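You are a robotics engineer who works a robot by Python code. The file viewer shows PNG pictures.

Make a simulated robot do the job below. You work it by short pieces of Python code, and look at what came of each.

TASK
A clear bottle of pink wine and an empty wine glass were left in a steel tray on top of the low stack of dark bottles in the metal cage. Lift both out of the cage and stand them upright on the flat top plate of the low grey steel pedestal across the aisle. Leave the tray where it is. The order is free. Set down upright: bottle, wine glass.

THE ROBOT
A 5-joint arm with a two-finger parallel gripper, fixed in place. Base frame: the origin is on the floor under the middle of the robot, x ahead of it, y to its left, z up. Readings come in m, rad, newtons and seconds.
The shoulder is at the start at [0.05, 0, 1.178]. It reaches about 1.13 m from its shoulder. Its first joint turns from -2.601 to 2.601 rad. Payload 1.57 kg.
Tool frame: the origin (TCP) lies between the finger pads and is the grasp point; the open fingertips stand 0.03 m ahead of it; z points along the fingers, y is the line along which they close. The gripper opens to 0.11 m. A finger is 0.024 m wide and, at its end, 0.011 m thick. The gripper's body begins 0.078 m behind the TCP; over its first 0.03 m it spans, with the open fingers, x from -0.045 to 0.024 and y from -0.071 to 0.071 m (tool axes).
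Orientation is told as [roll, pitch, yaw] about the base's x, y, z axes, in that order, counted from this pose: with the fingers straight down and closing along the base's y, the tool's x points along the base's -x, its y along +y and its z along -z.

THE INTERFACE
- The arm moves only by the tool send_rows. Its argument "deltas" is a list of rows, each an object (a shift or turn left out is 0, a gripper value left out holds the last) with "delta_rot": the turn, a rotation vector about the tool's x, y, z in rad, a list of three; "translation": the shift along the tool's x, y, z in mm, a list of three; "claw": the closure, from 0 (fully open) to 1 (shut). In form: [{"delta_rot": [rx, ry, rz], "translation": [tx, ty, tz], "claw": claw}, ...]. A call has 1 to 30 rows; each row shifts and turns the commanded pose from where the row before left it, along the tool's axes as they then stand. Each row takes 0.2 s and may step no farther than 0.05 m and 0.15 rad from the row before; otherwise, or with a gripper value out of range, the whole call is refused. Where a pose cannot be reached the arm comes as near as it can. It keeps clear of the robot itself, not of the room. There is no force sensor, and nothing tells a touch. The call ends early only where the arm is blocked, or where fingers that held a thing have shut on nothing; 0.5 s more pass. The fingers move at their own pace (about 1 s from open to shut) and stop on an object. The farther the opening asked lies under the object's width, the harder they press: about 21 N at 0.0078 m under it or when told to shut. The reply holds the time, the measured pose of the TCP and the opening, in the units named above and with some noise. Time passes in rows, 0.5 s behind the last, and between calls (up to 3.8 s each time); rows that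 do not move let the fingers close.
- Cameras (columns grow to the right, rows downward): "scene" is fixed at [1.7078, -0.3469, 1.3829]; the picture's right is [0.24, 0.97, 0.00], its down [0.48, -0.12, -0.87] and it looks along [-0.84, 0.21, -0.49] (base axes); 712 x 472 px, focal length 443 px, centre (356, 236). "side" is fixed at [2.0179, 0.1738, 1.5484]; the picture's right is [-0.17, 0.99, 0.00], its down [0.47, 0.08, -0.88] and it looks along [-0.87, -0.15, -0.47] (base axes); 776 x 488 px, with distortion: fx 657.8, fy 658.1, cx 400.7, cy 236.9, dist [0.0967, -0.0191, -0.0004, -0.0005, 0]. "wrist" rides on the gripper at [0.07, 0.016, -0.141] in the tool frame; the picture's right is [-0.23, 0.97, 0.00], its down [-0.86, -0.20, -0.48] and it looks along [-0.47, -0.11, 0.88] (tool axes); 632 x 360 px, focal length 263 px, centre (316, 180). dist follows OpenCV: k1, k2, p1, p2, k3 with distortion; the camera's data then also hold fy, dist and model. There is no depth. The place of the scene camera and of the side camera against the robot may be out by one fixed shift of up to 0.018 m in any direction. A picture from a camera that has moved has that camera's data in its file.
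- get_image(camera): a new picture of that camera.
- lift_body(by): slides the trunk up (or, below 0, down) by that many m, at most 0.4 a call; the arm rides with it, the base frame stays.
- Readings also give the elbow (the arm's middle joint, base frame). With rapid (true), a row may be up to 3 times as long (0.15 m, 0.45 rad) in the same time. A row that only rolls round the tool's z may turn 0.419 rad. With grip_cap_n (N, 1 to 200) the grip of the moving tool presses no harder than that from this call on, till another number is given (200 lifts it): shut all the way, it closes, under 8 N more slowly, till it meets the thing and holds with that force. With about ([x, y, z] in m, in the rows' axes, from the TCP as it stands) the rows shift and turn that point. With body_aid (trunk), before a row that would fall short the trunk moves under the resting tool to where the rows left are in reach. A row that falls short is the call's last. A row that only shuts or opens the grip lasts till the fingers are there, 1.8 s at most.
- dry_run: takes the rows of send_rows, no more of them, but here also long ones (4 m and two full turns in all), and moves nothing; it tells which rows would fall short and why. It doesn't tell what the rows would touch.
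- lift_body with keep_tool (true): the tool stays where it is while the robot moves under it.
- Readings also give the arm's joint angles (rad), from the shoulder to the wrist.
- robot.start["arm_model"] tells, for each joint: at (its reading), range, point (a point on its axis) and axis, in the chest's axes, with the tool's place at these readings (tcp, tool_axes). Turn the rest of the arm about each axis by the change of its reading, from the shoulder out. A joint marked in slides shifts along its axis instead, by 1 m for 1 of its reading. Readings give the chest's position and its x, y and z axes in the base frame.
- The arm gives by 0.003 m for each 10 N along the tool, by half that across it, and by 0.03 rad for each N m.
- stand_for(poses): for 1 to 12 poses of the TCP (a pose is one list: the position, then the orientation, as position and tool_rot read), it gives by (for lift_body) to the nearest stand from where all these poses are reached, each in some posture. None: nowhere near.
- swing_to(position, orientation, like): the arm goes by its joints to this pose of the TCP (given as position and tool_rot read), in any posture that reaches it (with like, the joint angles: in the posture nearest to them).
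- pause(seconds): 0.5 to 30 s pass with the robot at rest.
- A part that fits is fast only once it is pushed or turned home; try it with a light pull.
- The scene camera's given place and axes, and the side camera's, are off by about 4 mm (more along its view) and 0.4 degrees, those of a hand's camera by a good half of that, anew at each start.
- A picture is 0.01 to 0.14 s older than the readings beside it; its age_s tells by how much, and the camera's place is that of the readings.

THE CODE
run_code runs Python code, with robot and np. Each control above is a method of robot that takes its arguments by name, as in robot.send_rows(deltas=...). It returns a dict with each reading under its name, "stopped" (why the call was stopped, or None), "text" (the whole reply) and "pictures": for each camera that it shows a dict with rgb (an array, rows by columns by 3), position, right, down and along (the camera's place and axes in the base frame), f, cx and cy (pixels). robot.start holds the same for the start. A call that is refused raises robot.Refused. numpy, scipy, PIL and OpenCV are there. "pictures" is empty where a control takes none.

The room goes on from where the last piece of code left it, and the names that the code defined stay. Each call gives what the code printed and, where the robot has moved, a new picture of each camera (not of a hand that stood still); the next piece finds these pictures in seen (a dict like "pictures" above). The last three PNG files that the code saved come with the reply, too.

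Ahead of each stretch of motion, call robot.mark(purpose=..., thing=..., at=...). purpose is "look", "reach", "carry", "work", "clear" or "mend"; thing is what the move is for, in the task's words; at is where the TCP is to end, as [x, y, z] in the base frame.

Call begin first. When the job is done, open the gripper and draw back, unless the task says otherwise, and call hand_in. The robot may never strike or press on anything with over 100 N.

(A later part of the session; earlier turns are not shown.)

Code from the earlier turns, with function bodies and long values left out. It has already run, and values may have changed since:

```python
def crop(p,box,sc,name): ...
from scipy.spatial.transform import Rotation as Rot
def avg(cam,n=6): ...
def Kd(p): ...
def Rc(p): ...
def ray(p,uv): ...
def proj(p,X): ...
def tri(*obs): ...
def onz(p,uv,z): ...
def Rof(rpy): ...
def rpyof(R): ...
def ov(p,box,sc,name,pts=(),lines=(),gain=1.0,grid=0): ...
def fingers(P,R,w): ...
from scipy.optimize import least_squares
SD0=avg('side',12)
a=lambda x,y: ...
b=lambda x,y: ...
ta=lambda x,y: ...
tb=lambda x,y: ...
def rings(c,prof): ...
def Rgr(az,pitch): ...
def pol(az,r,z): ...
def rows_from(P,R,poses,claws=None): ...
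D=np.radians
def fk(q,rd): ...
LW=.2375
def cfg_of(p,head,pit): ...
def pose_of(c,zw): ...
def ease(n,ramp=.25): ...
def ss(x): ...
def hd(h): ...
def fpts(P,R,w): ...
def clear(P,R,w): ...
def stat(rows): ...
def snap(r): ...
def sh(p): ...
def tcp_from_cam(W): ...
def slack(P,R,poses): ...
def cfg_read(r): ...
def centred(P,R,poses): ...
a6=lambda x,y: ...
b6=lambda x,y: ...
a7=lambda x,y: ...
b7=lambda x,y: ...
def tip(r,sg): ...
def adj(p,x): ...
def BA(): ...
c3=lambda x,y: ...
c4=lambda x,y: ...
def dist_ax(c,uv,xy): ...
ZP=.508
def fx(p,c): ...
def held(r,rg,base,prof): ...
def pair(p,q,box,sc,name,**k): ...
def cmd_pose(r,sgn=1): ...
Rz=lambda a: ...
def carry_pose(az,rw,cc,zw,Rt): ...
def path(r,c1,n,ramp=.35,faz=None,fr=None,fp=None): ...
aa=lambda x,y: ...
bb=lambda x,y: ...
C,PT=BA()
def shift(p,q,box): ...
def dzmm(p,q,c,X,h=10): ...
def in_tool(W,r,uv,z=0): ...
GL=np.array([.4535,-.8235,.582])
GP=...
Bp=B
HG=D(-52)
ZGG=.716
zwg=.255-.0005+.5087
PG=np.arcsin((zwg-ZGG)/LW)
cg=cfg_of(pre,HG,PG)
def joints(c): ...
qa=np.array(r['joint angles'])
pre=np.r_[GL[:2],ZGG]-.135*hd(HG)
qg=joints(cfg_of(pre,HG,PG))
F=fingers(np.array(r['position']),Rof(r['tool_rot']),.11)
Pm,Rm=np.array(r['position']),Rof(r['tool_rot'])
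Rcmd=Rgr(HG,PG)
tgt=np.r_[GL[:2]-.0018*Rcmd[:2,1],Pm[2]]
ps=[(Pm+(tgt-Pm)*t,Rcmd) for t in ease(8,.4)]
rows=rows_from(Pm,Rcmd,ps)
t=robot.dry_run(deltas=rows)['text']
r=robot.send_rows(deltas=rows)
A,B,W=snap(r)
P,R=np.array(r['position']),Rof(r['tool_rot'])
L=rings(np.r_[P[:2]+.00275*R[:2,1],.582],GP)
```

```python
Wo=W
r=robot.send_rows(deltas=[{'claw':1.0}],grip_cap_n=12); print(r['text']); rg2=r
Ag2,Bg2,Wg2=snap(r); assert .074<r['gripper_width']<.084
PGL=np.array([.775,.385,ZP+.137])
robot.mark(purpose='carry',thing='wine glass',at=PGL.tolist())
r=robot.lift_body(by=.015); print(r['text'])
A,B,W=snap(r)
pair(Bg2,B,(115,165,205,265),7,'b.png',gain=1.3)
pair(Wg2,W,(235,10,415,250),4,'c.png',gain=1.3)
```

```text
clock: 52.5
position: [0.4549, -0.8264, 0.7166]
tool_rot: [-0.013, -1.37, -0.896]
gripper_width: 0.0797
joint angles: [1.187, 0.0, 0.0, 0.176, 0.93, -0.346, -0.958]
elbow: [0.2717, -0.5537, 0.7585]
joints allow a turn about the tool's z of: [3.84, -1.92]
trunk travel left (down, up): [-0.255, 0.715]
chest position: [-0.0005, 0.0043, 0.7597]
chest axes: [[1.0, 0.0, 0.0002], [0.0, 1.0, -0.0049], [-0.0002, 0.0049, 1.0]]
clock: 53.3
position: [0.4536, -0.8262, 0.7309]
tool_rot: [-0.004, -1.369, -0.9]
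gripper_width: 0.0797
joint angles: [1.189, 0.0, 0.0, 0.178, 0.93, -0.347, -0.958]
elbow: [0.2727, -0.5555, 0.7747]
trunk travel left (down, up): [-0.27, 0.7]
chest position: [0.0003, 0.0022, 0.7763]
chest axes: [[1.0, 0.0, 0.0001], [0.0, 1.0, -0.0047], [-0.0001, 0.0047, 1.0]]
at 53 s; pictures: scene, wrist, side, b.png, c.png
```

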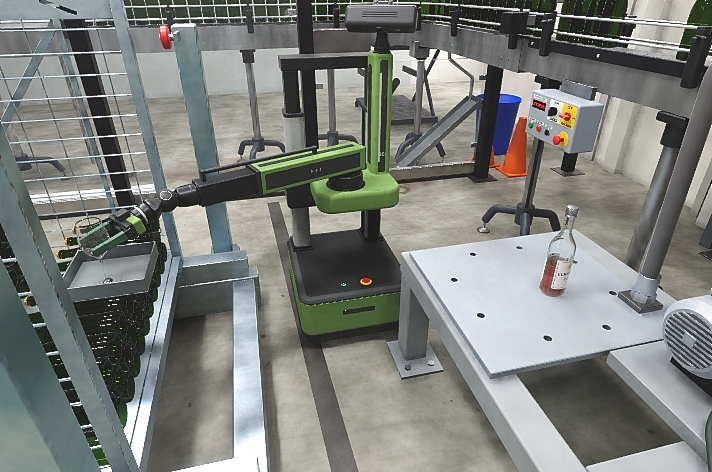

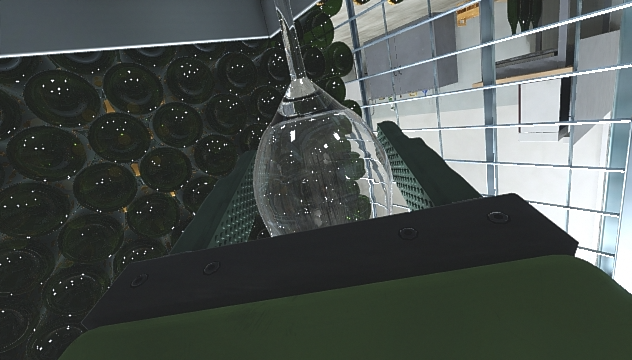

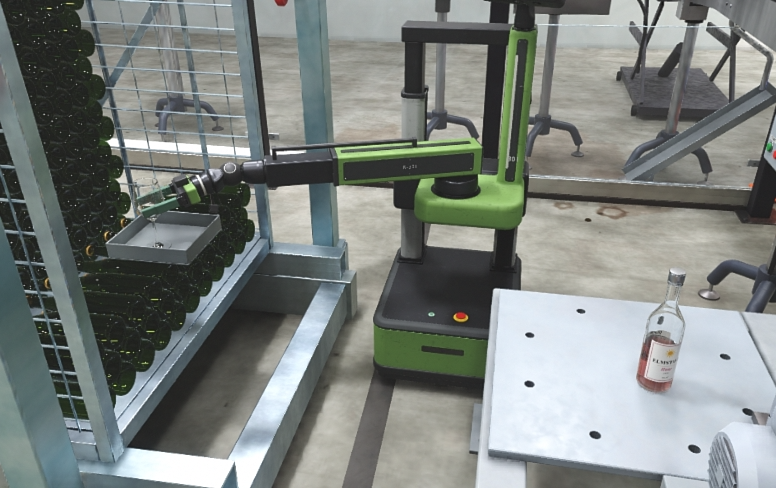

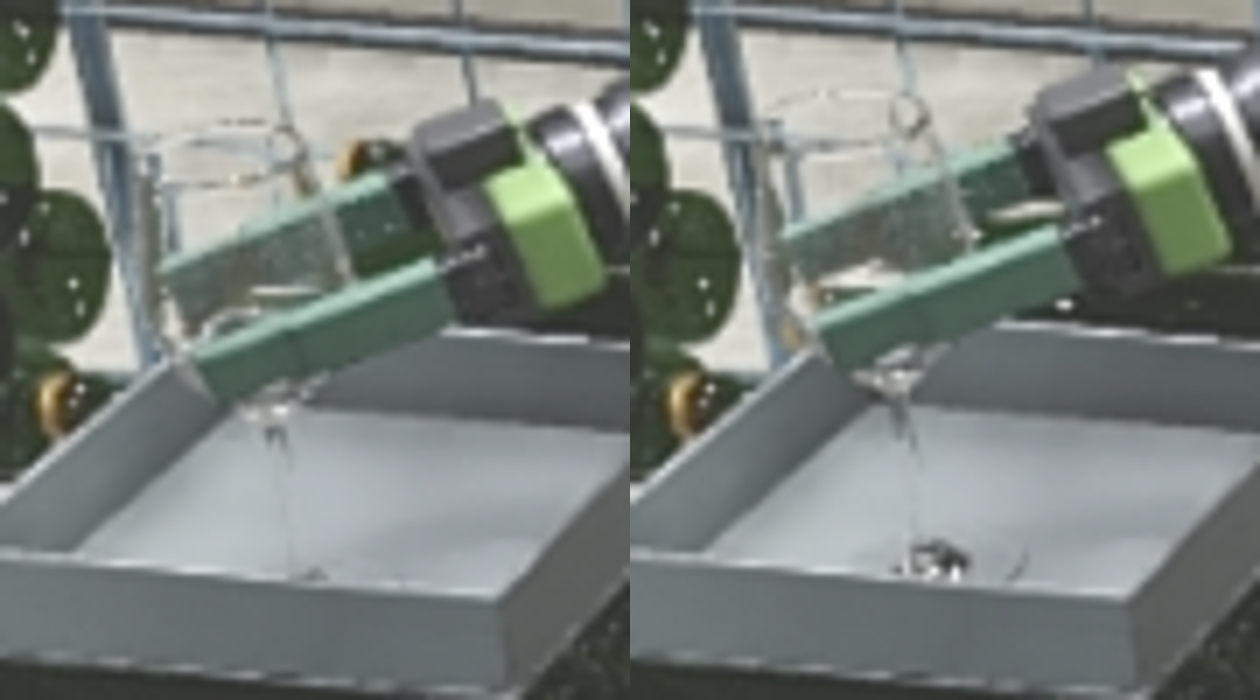

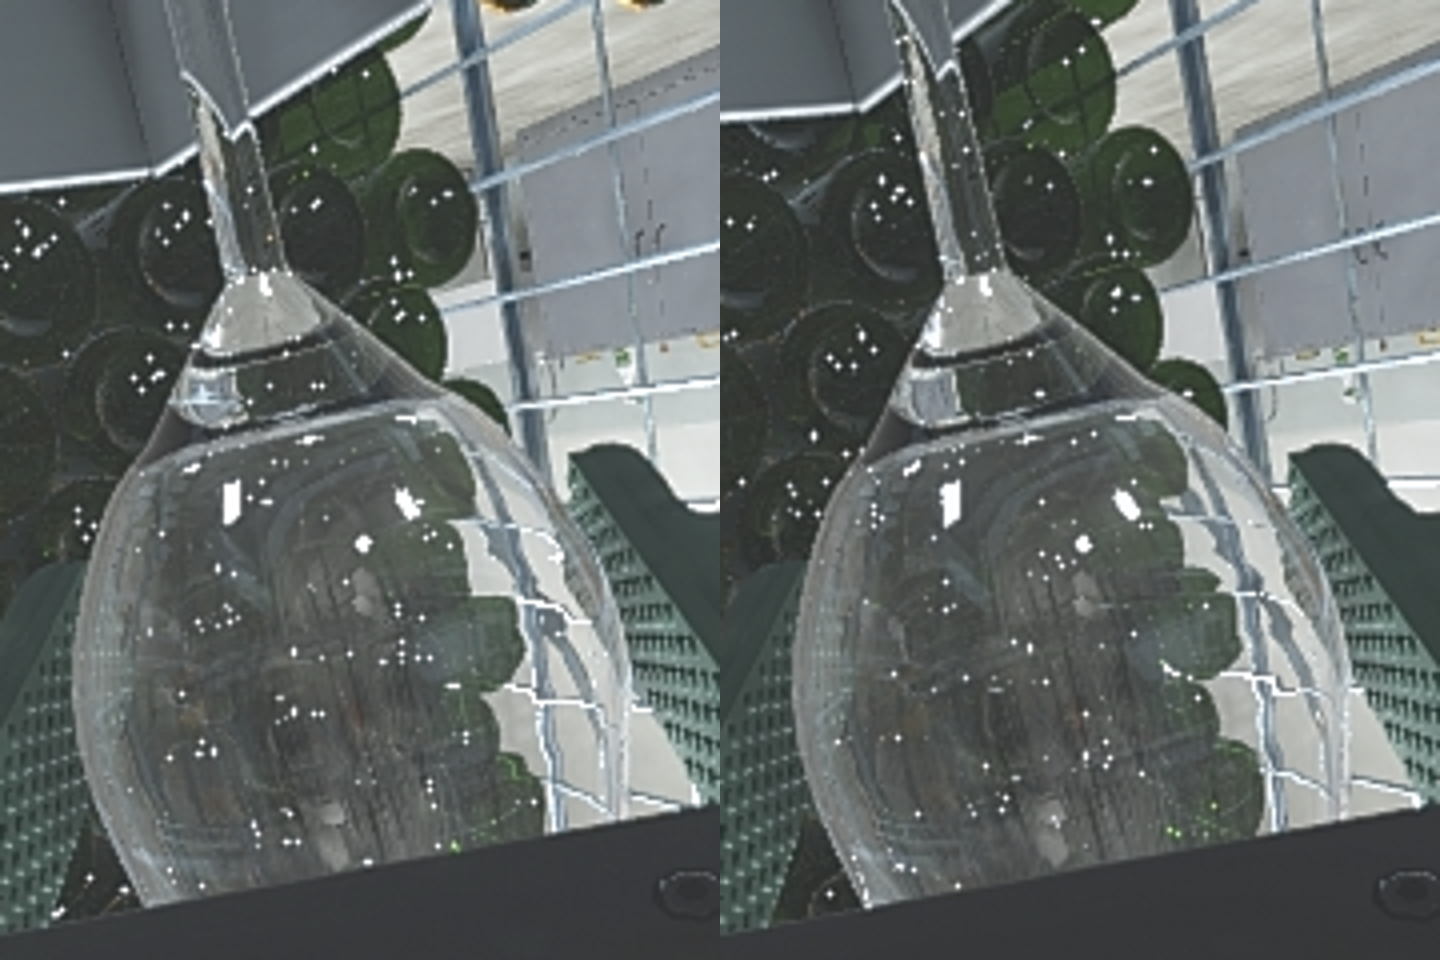

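```python
PGL=np.array([.82,.372,ZP+.138])
robot.mark(purpose='carry',thing='wine glass',at=PGL.tolist())
r=robot.lift_body(by=.058); print(r['text']); assert not r['stopped'] and .079<r['gripper_width']<.081
W=avg('wrist',2); d=shift(Wg2,W,(285,80,320,105)); print('slip px',d); assert np.abs(d).max()<3
cc=cfg_of(np.array(r['position']),HG,PG); zw=r['position'][2]+LW*np.sin(PG); HO2=HG-cc[0]
e=least_squares(lambda x:pose_of([x[0],x[1],x[0]+HO2,PG],zw)[0][:2]-PGL[:2],[.4,.63]).x; print(cc,e)
y0=cc[1]*np.sin(cc[0])
def gp(az,rw): return pose_of([az,rw,az+HO2,PG],zw-.0035*(rw*np.sin(az)-y0))
AM2=D(-23)
p1=[gp(cc[0]+(AM2-cc[0])*t**1.25,cc[1]+(.56-cc[1])*(1-(1-t)**3)) for t in ease(22,.35)]
p2=[gp(AM2+(e[0]-AM2)*t,.56+(e[1]-.56)*t**2) for t in ease(21,.35)]
ra=rows_from(*gp(cc[0],cc[1]),p1); rb=rows_from(*p1[-1],p2); print(stat(ra),stat(rb))
t=robot.dry_run(deltas=ra)['text']; print(t); assert t.startswith('every')
r=robot.send_rows(deltas=ra); print(r['text'],p1[-1][0],rpyof(p1[-1][1]))
if not r['stopped'] and 'out of reach' not in r['text'] and .079<r['gripper_width']<.081:
    t=robot.dry_run(deltas=rb)['text']; print(t)
    if t.startswith('every'):
        r=robot.send_rows(deltas=rb); print(r['text'],p2[-1][0],rpyof(p2[-1][1]))
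A,B,W=snap(r); print(Rof(r['tool_rot'])[2],Rof(rg2['tool_rot'])[2])
L=held(r,rg2,GL,[GP[i] for i in(0,1,2,7,10)])
ov(fx(A,'sc'),(470,180,600,330),6,'a.png',lines=L)
ov(fx(B,'sd'),(550,240,700,420),6,'b.png',lines=L)
pair(Wg2,W,(235,10,415,250),4,'c.png',gain=1.)
```

```text
clock: 54.5
position: [0.4544, -0.8261, 0.7889]
tool_rot: [-0.004, -1.369, -0.9]
gripper_width: 0.0797
joint angles: [1.189, 0.0, 0.0, 0.176, 0.93, -0.347, -0.958]
elbow: [0.2732, -0.555, 0.8348]
trunk travel left (down, up): [-0.328, 0.642]
chest position: [-0.0008, 0.0037, 0.8339]
chest axes: [[1.0, 0.0, 0.0001], [0.0, 1.0, -0.0047], [-0.0001, 0.0047, 1.0]]
slip px [-0.1084 -0.0655]
[-1.1849  0.6937 -0.9076  0.2001] [0.3755 0.6289]
(np.float64(43.44411250366261), np.float64(0.05475485292133788)) (np.float64(40.58583782286883), np.float64(0.04956051634910906))
every row is in reach
clock: 60.0
position: [0.7967, -0.2498, 0.7869]
tool_rot: [-0.019, -1.368, -0.109]
gripper_width: 0.0796
joint angles: [0.408, 0.0, 0.0, 0.042, 0.932, -0.346, -0.96]
elbow: [0.4749, -0.1833, 0.833]
joints allow a turn about the tool's z of: [3.84, -1.92]
trunk travel left (down, up): [-0.328, 0.642]
chest position: [-0.0007, 0.0037, 0.8337]
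chest axes: [[1.0, 0.0, 0.0], [0.0, 1.0, -0.0049], [0.0, 0.0049, 1.0]] [ 0.7965 -0.2476  0.7874] [ 0.     -1.3707 -0.1241]
every row is in reach
clock: 65.5
position: [0.8182, 0.3711, 0.7852]
tool_rot: [0.015, -1.374, 0.639]
gripper_width: 0.0796
joint angles: [-0.368, 0.0, 0.0, 0.105, 0.963, -0.346, -0.984]
elbow: [0.54, 0.1898, 0.8318]
joints allow a turn about the tool's z of: [4.014, -1.92]
trunk travel left (down, up): [-0.328, 0.642]
chest position: [-0.0007, 0.0038, 0.8337]
chest axes: [[1.0, 0.0, 0.0], [0.0, 1.0, -0.005], [0.0, 0.005, 1.0]] [0.82   0.372  0.7858] [-0.     -1.3707  0.6528]
[-0.9807  0.0029 -0.1955] [-0.9799 -0.0026 -0.1994]
at 66 s; pictures: scene, wrist, side, a.png, b.png, c.png
```

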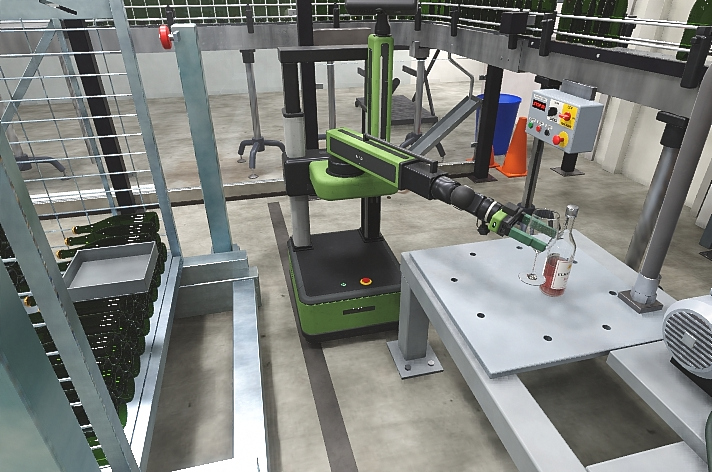

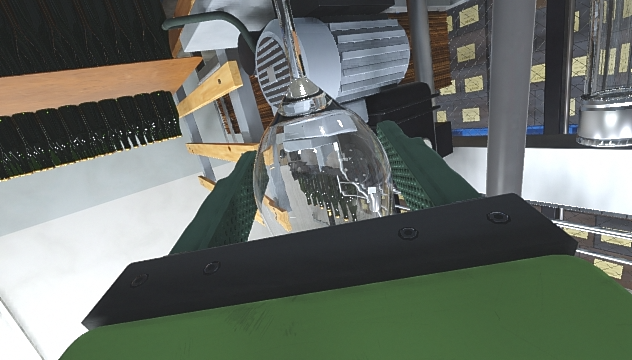

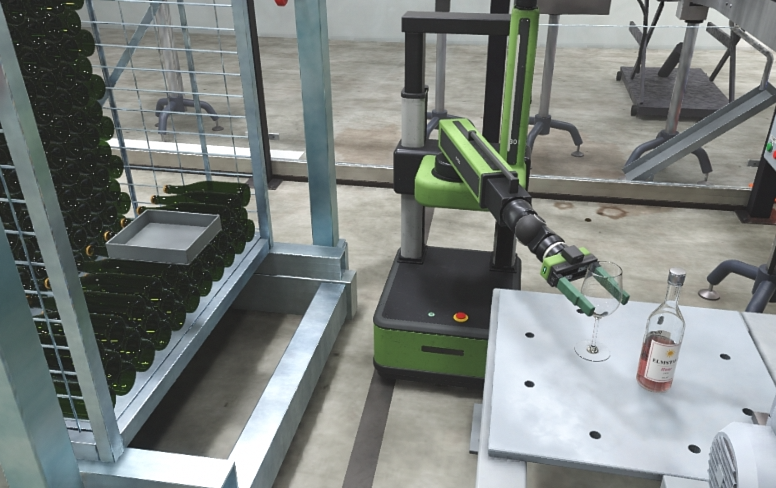

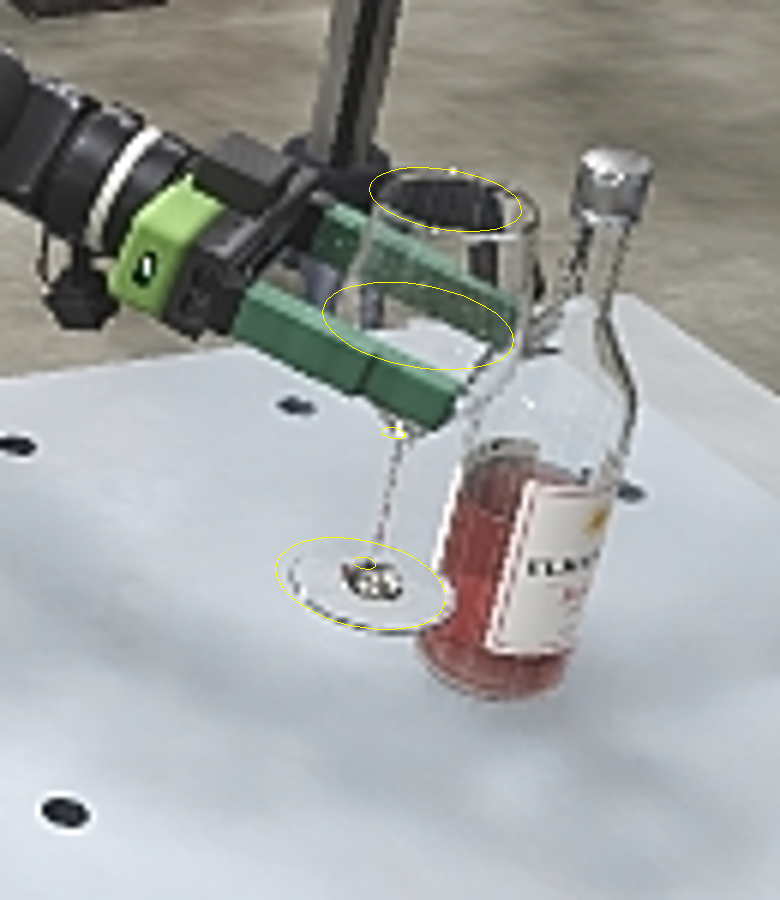

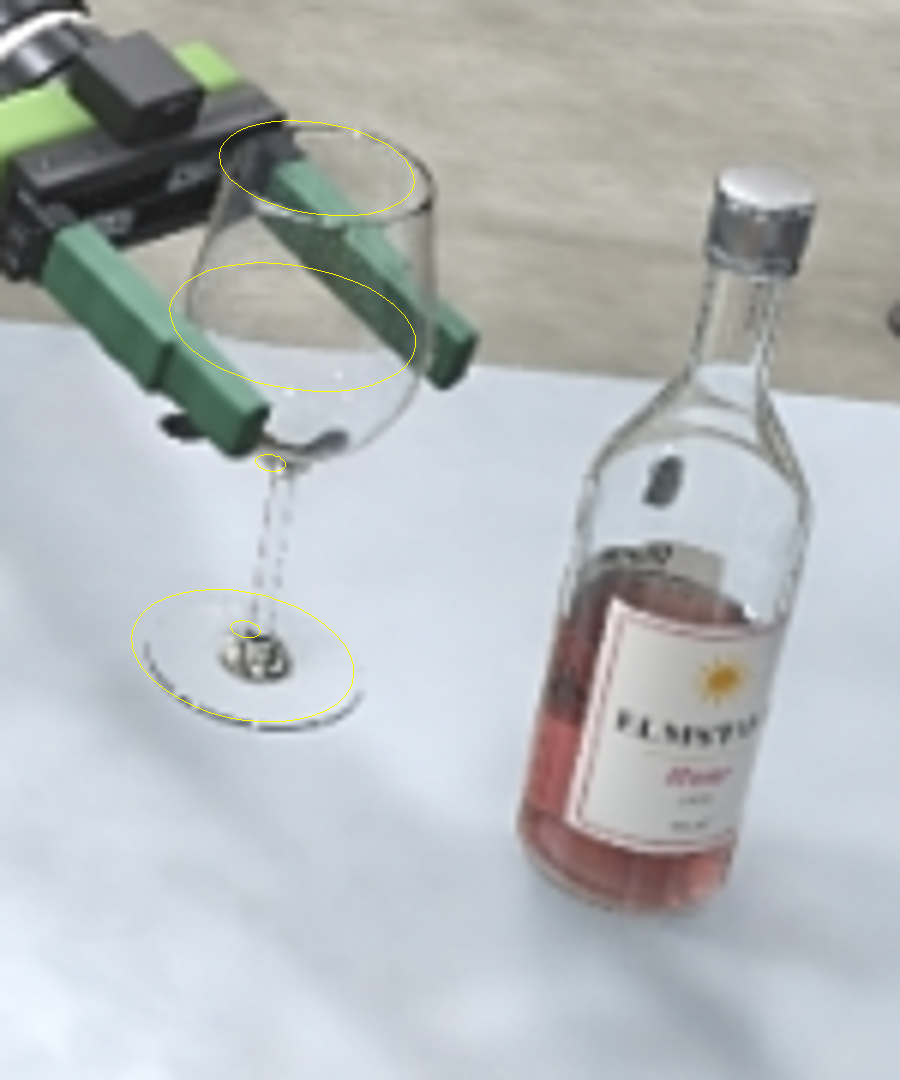

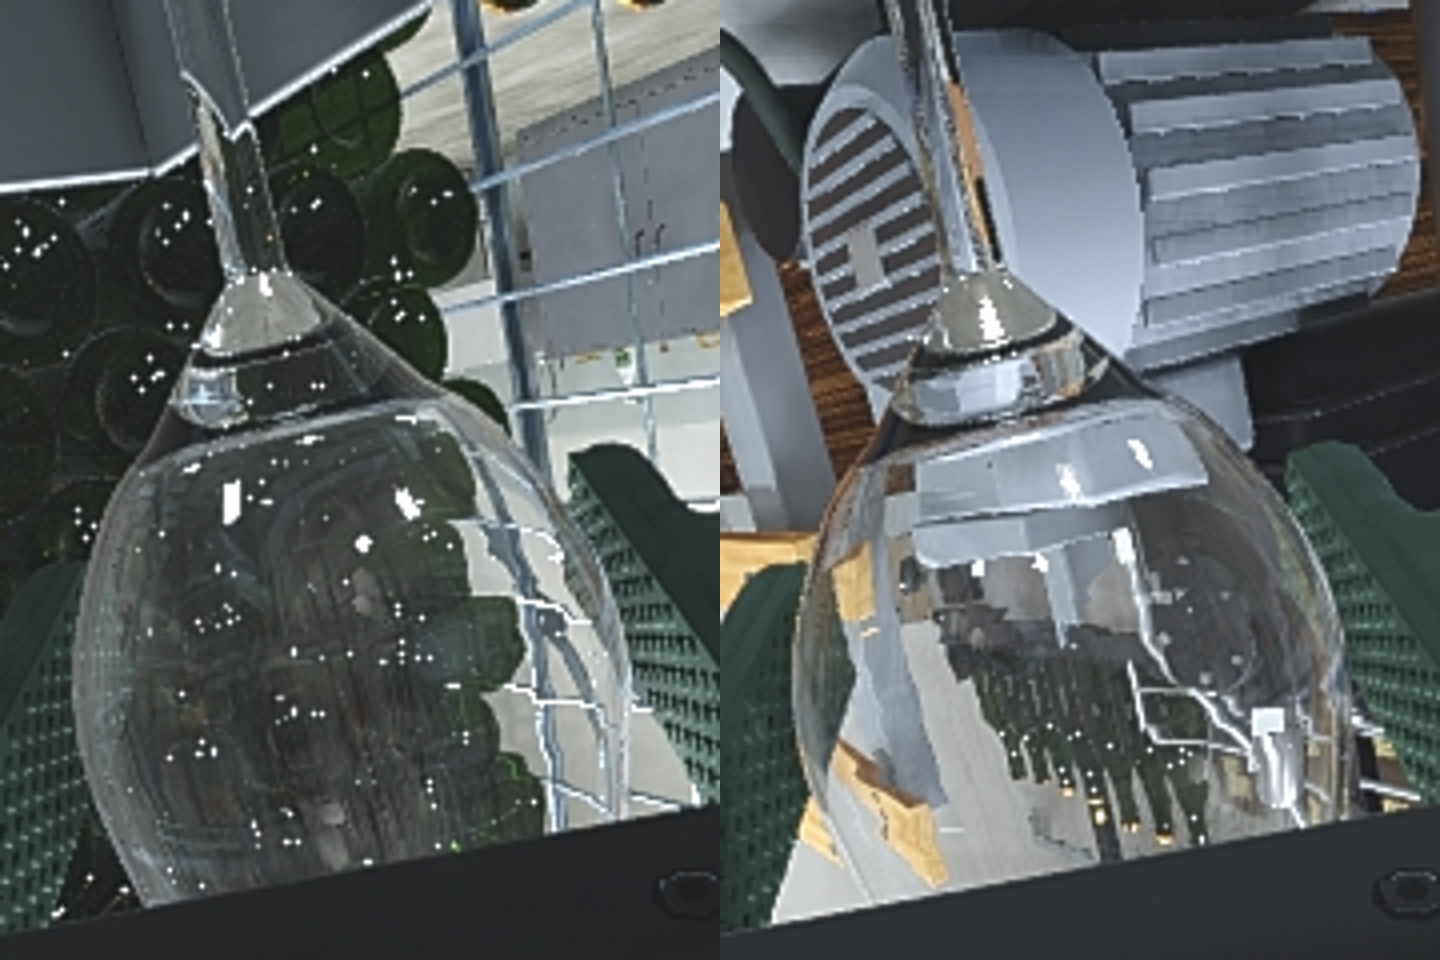

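```python
r=robot.lift_body(by=-.132); print(r['text']); A1,B1,Wa=snap(r); ra_=r
r=robot.lift_body(by=-.0075); print(r['text']); A,B,W=snap(r)
P=np.array(r['position']);R=Rof(r['tool_rot'])
for c,p,q in(('sc',A1,A),('sd',B1,B)):
    try: print(c,'hand',dzmm(p,q,c,P+R@[0,-.05,-.10]+[0,.005,.007],7),'foot',dzmm(p,q,c,[P[0],P[1]+.004,.52],7))
    except Exception as ex: print(ex)
pair(B1,B,(545,300,635,425),7,'b.png')
pair(Wa,W,(235,10,415,250),4,'c.png')
```

```text
clock: 67.7
position: [0.8182, 0.3694, 0.6539]
tool_rot: [0.015, -1.374, 0.639]
gripper_width: 0.0796
joint angles: [-0.368, 0.0, 0.0, 0.105, 0.965, -0.346, -0.986]
elbow: [0.5392, 0.1902, 0.6992]
trunk travel left (down, up): [-0.196, 0.774]
chest position: [0.0001, 0.0047, 0.7018]
chest axes: [[1.0, 0.0, 0.0], [0.0, 1.0, -0.005], [0.0, 0.005, 1.0]]
clock: 68.5
position: [0.8164, 0.371, 0.6459]
tool_rot: [0.017, -1.367, 0.635]
gripper_width: 0.0796
joint angles: [-0.37, 0.0, 0.0, 0.105, 0.953, -0.347, -0.974]
elbow: [0.5404, 0.1891, 0.6959]
trunk travel left (down, up): [-0.188, 0.782]
chest position: [-0.0011, 0.0029, 0.6965]
chest axes: [[1.0, 0.0, 0.0], [0.0, 1.0, -0.005], [0.0, 0.005, 1.0]]
sc hand -5.12 foot -5.86
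sd hand -6.07 foot -6.03
at 68 s; pictures: scene, wrist, side, b.png, c.png
```

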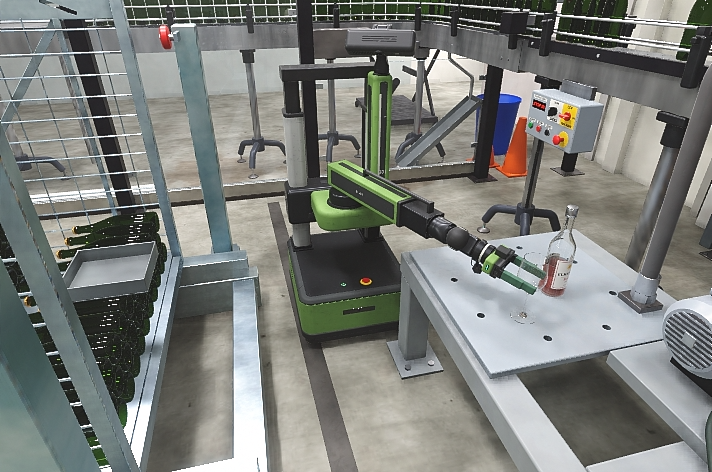

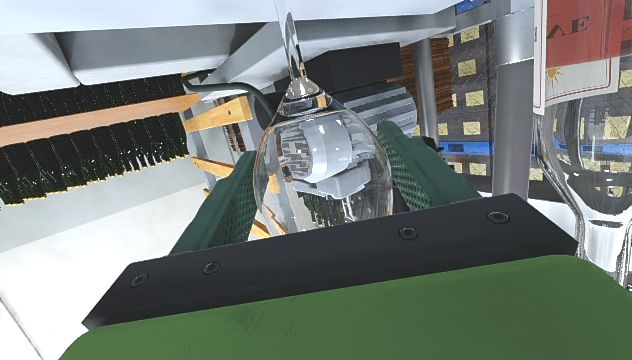

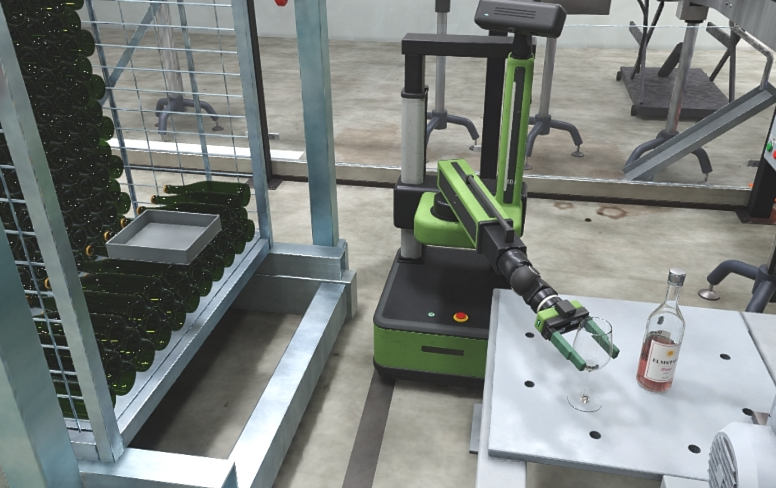

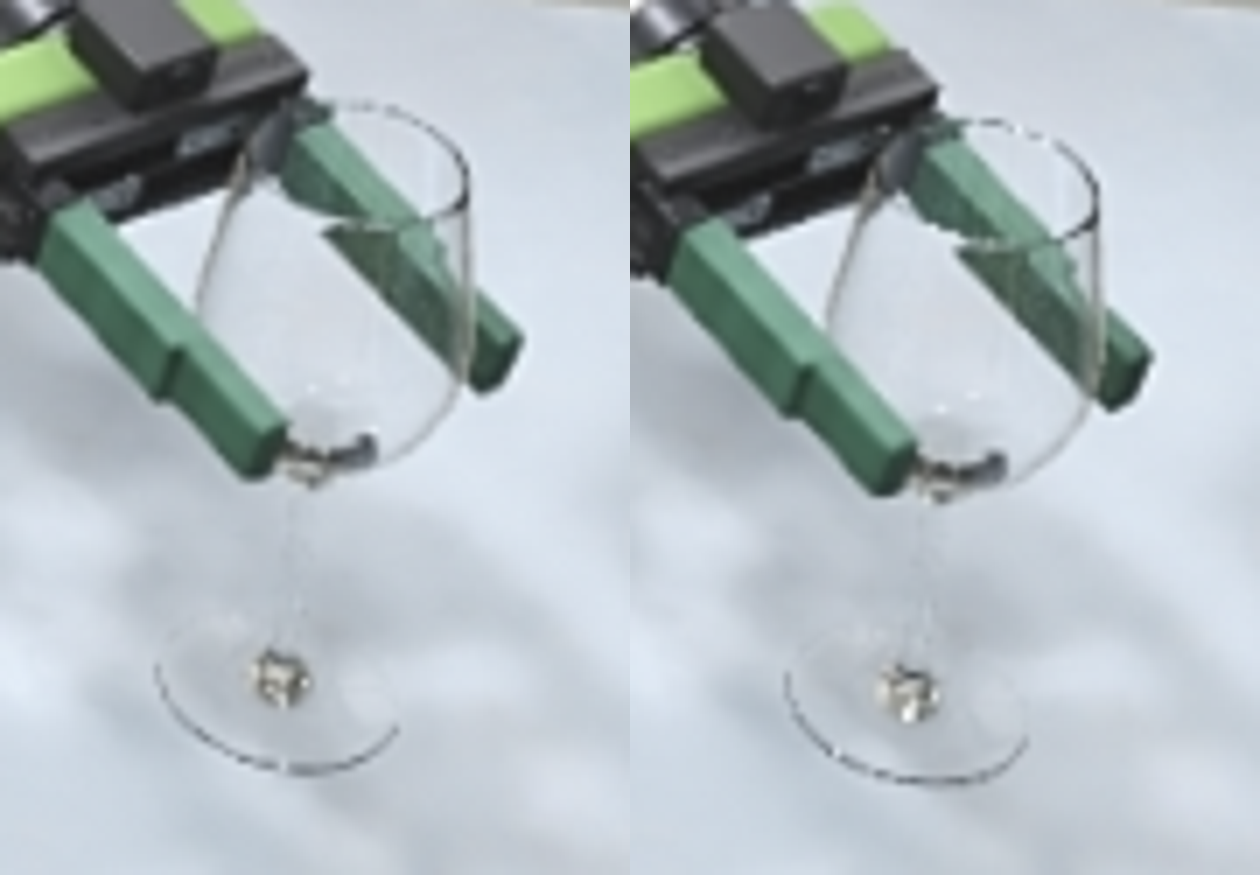

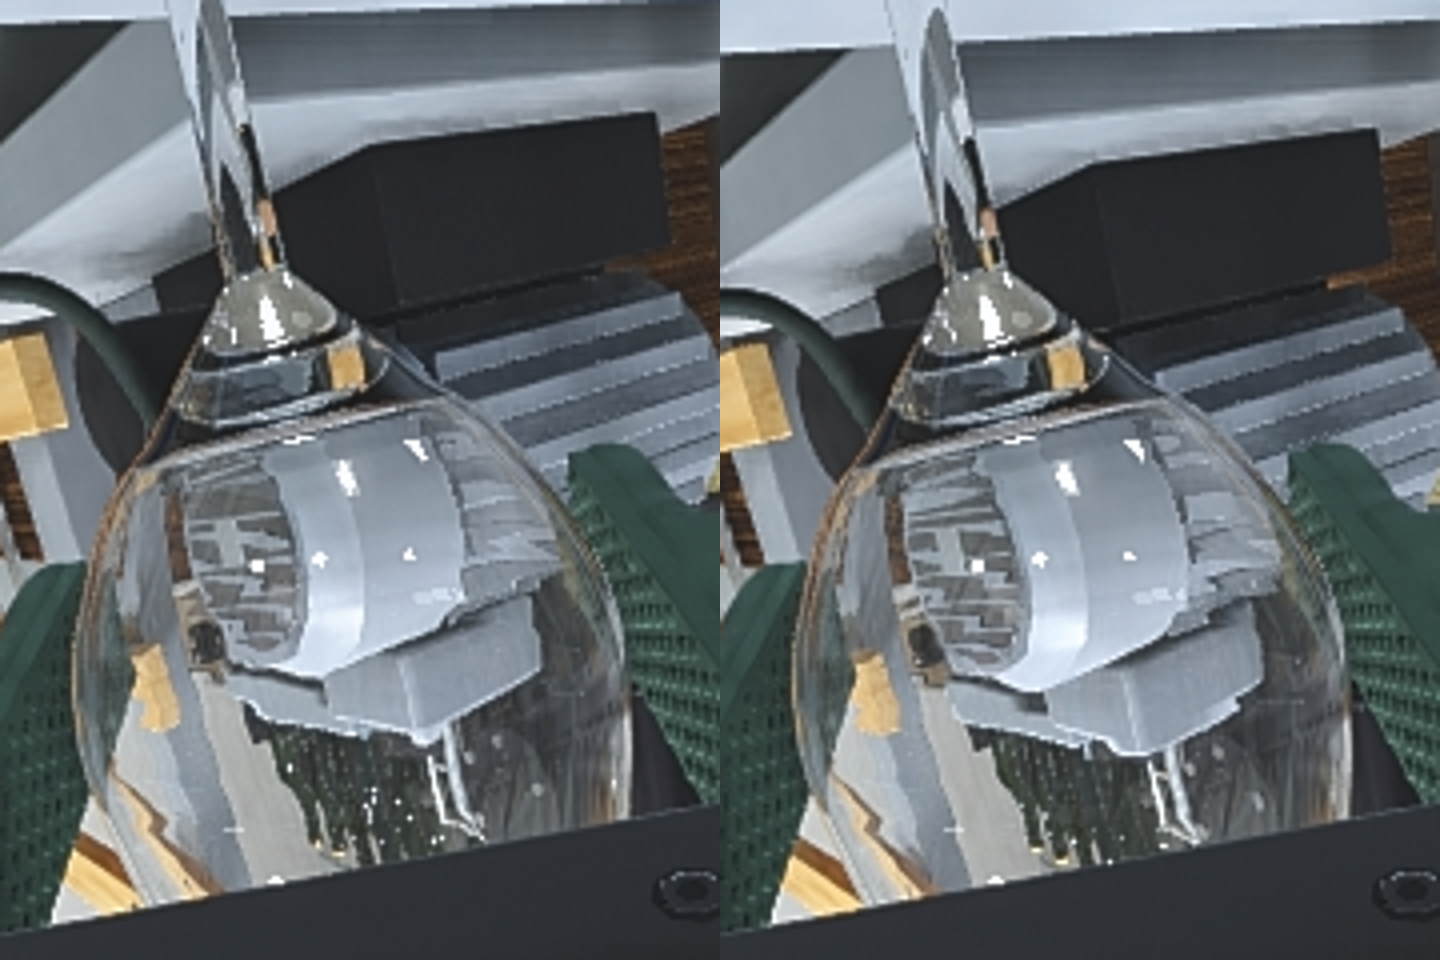

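```python
for c,p,q in(('sc',A1,A),('sd',B1,B)):
    for n,X in (('head',[-.05,.14,1.25]),('boom',pol(.37,.25,.70)),('boom2',pol(.37,.38,.70)),('wrist',pol(.37,.62,.70)),('ring',P+R@[0,0,-.15]),('finger',P+R@[0,-.047,.02]+[0,.005,.007]),('rim',[P[0]+.02,P[1]+.02,.72])):
        try: print(c,n,dzmm(p,q,c,X,9))
        except Exception as ex: print(c,n,'-')
ov(A,(495,240,555,335),11,'a.png'); ov(B,(555,310,625,420),10,'b.png')
```

```text
sc head -1.03
sc boom -11.65
sc boom2 -5.47
sc wrist -5.24
sc ring -5.35
sc finger -5.86
sc rim -4.19
sd head -
sd boom -5.21
sd boom2 -5.29
sd wrist -5.89
sd ring -6.09
sd finger -6.28
sd rim -6.36
at 68 s; pictures: a.png, b.png
```

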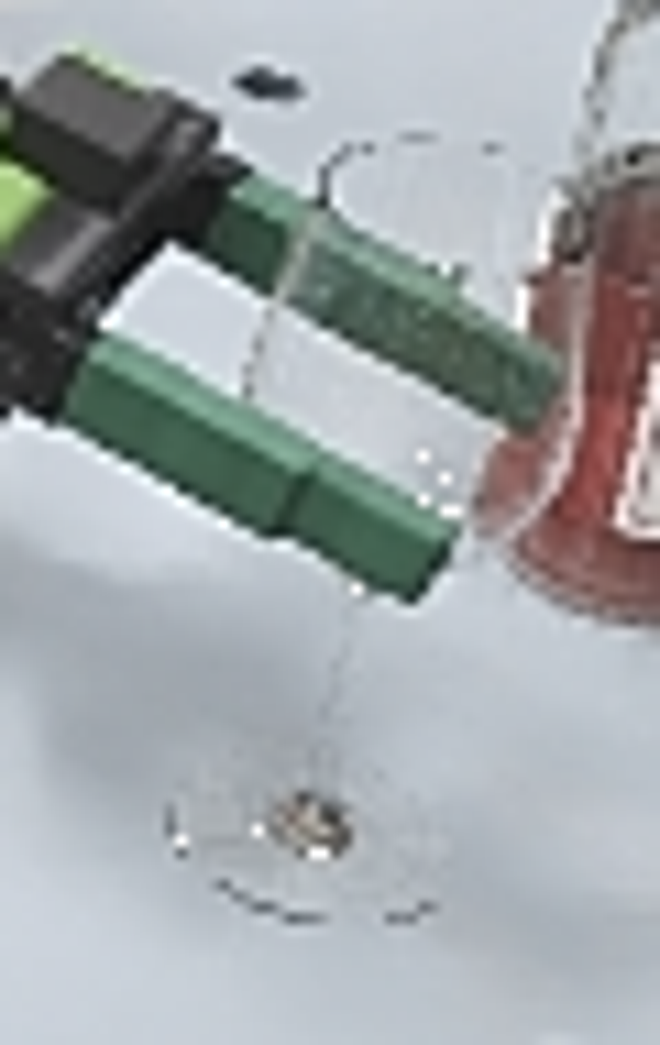

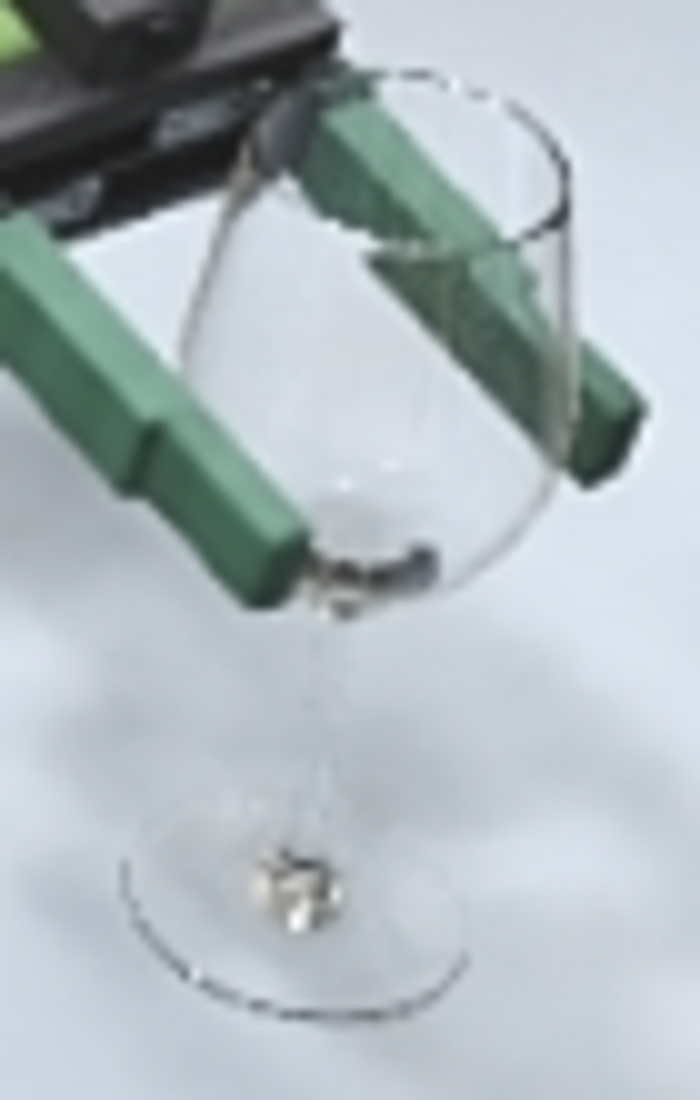

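```python
aa=lambda x,y:(495+x/11,240+y/11); bb=lambda x,y:(555+x/10,310+y/10)
def circ(obs,x0):
    z=least_squares(lambda x:[np.hypot(*(onz(C[c],uv,x[2])[:2]-x[:2]))-x[3] for c,uv in obs],x0); return z.x,np.abs(z.fun).max()
print('foot',circ([('sc',aa(*u)) for u in[(170,820),(222,886),(260,906),(305,918),(400,918),(430,908)]]+[('sd',bb(*u)) for u in[(123,875),(140,920),(175,960),(230,994),(290,1013),(350,1019),(410,1008),(462,962)]],[.82,.37,.51,.038]))
print('rim',circ([('sc',aa(*u)) for u in[(323,185),(345,150),(418,137),(490,149)]]+[('sd',bb(*u)) for u in[(400,72),(470,90),(530,127),(567,185),(545,225),(500,245),(400,248),(300,200)]],[.82,.37,.71,.031]))
print(tri((C['sc'],aa(313,826)),(C['sd'],bb(296,888))))
A2,B2=avg('scene'),avg('side')
print('since',[dzmm(B,B2,'sd',X,9) for X in (pol(.37,.38,.70),P+R@[0,-.047,.02])])
```

```text
foot (array([0.819 , 0.3746, 0.512 , 0.037 ]), np.float64(0.0005984335904457641))
rim (array([0.8206, 0.3733, 0.7157, 0.0316]), np.float64(0.0014550582925918244))
(array([0.8199, 0.374 , 0.516 ]), [0.0003, 0.0003])
since [0.02, -0.01]
at 68 s; pictures: none, as the robot has not moved
```

```python
A1,B1,Wa=A,B,W
r=robot.lift_body(by=-.0035); print(r['text']); A,B,W=snap(r)
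for c,p,q in(('sc',A1,A),('sd',B1,B)):
    print(c,[(n,dzmm(p,q,c,X,h)) for n,X,h in (('boom',pol(.37,.38,.70),9),('wrist',pol(.37,.62,.70),9),('finger',P+R@[0,-.047,.02],9),('foot',[.8199,.374,.516],6))])
print('in hand px',shift(Wa,W,(292,82,318,100)))
pair(B1,B,(545,300,635,425),7,'b.png')
pair(Wa,W,(235,10,415,250),4,'c.png')
```

```text
clock: 69.3
position: [0.8172, 0.3702, 0.646]
tool_rot: [0.038, -1.378, 0.613]
gripper_width: 0.0797
joint angles: [-0.37, 0.0, 0.0, 0.105, 0.965, -0.34, -0.981]
elbow: [0.5386, 0.1886, 0.6926]
trunk travel left (down, up): [-0.185, 0.785]
chest position: [-0.0009, 0.003, 0.6917]
chest axes: [[1.0, 0.0, 0.0014], [0.0, 1.0, -0.0044], [-0.0014, 0.0044, 1.0]]
sc [('boom', -3.79), ('wrist', -2.78), ('finger', -1.15), ('foot', -1.98)]
sd [('boom', -3.5), ('wrist', -3.15), ('finger', -0.61), ('foot', -0.24)]
in hand px [-0.3119  1.6798]
at 69 s; pictures: scene, wrist, side, b.png, c.png
```

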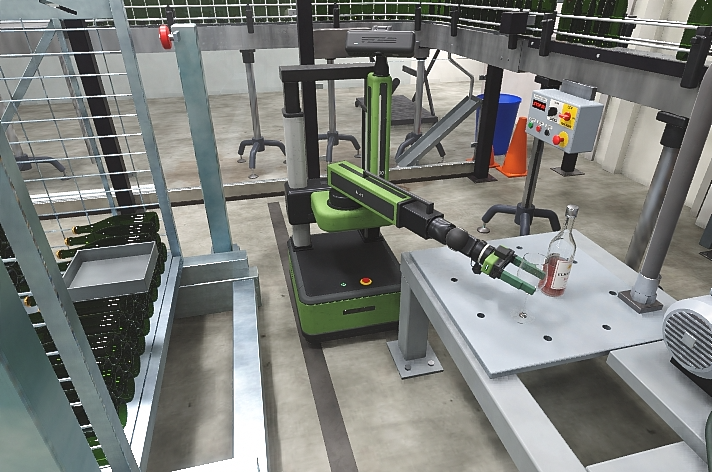

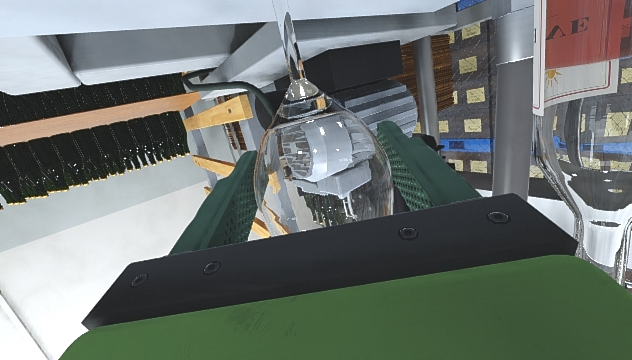

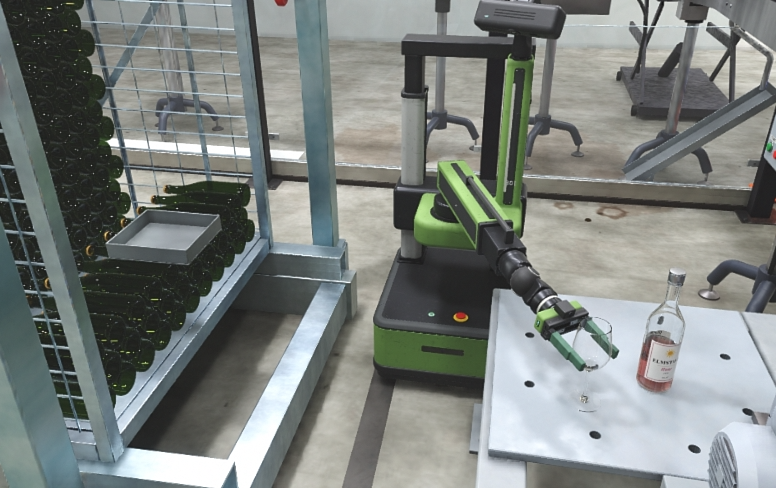

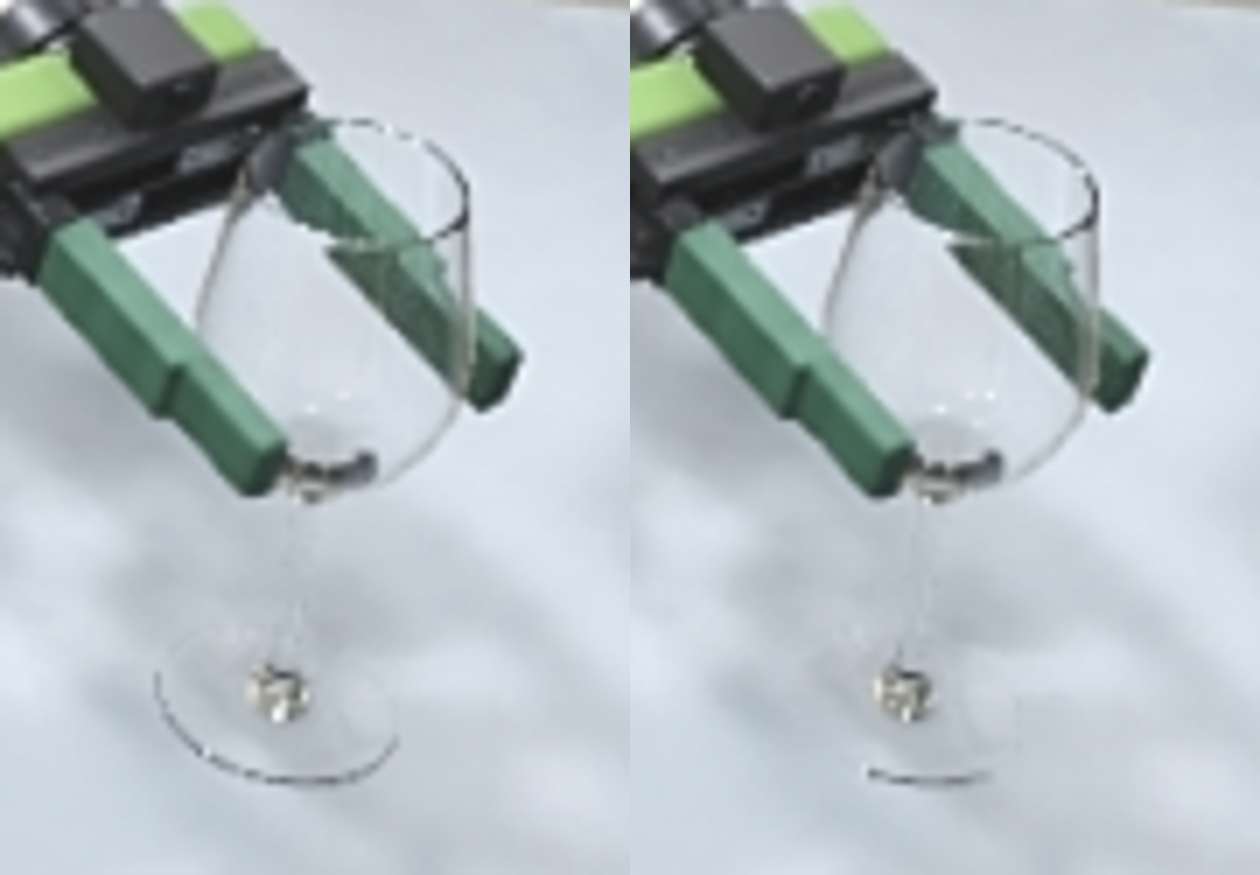

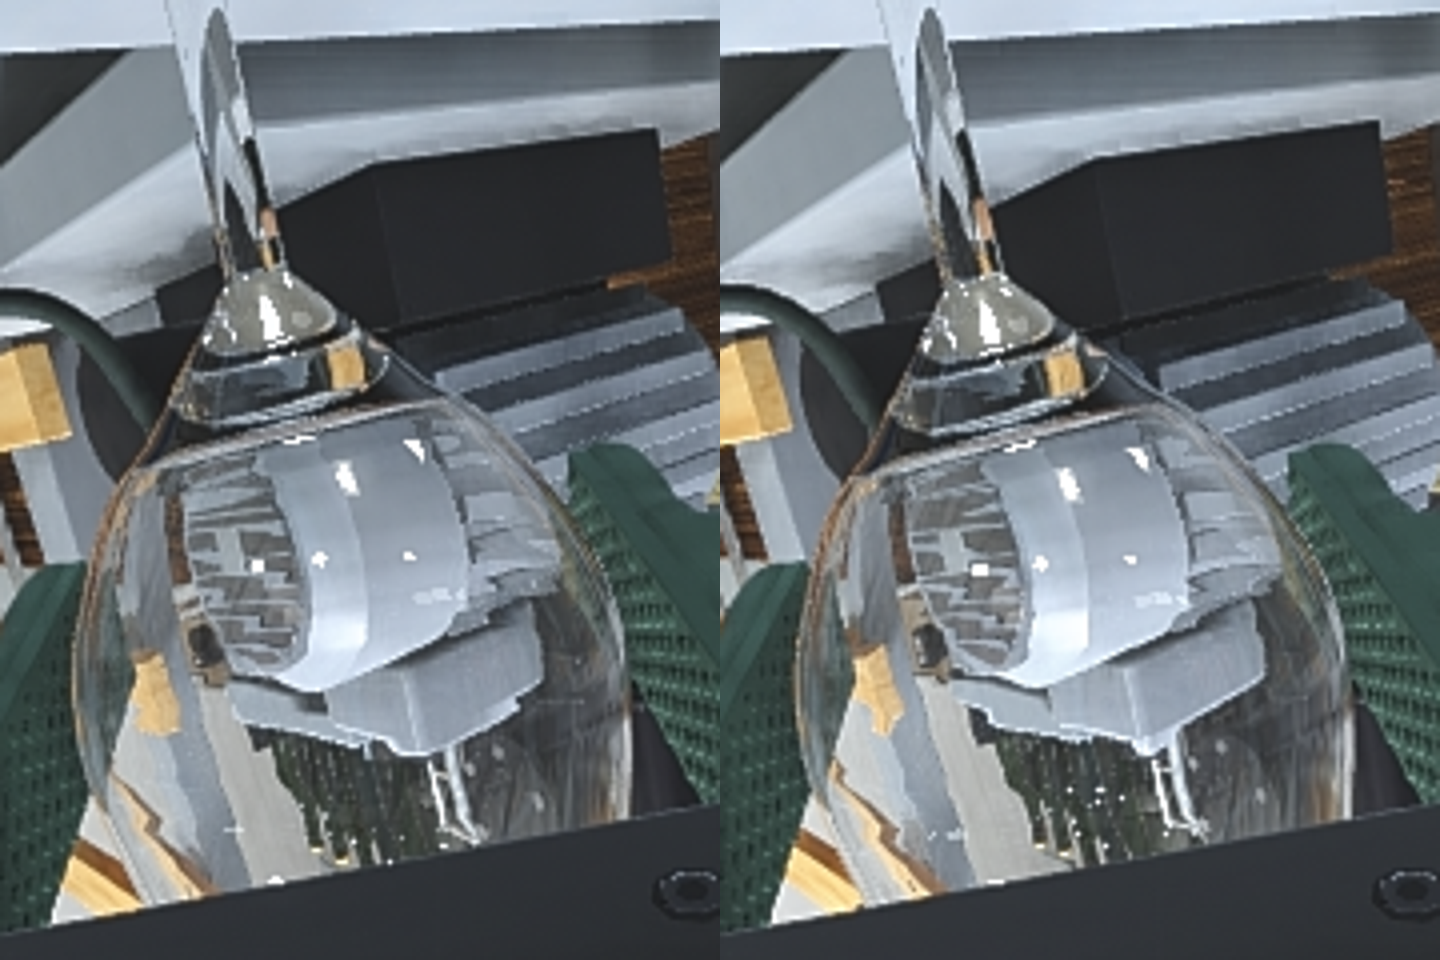

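```python
Pm=np.array(r['position']); Rc_=p2[-1][1]; h=np.arctan2(Rc_[1,2],Rc_[0,2])
ps=[(Pm-.102*hd(h)*t,Rc_) for t in ease(7,.4)]
rows=[{'claw':0.0}]+rows_from(Pm,Rc_,ps); t=robot.dry_run(deltas=rows)['text']; print(t); assert t.startswith('every')
robot.mark(purpose='clear',thing='wine glass',at=(ps[-1][0]+[0,0,.16]).tolist())
r=robot.send_rows(deltas=rows); print(r['text'])
if not r['stopped'] and r['gripper_width']>.105:
    r=robot.lift_body(by=.16); print(r['text'])
A,B,W=snap(r)
ov(A,(420,170,620,350),5,'a.png'); ov(B,(510,230,730,440),5,'b.png')
pair(SD0,B,(90,160,260,300),4,'c.png',gain=1.2)
print('tray shift px',shift(SD0,B,(170,244,200,268)),shift(SD0,B,(100,235,125,262)))
```

```text
every row is in reach
clock: 71.7
position: [0.7377, 0.31, 0.6424]
tool_rot: [0.008, -1.37, 0.643]
gripper_width: 0.1101
joint angles: [-0.318, 0.0, 0.0, 0.009, 1.021, -0.386, -1.049]
elbow: [0.456, 0.1317, 0.6881]
joints allow a turn about the tool's z of: [4.014, -1.92]
trunk travel left (down, up): [-0.185, 0.785]
chest position: [0.0002, 0.0041, 0.6934]
chest axes: [[1.0, 0.0, 0.0001], [0.0, 1.0, -0.0049], [-0.0001, 0.0049, 1.0]]
clock: 74.0
position: [0.7379, 0.3096, 0.8026]
tool_rot: [0.009, -1.37, 0.643]
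gripper_width: 0.1101
joint angles: [-0.318, 0.0, 0.0, 0.009, 1.025, -0.387, -1.051]
elbow: [0.4583, 0.1332, 0.8527]
trunk travel left (down, up): [-0.345, 0.625]
chest position: [0.0001, 0.0039, 0.85]
chest axes: [[1.0, 0.0, 0.0001], [0.0, 1.0, -0.0049], [-0.0001, 0.0049, 1.0]]
tray shift px [-0.05   -0.0321] [ 0.0205 -0.0255]
at 74 s; pictures: scene, wrist, side, a.png, b.png, c.png
```

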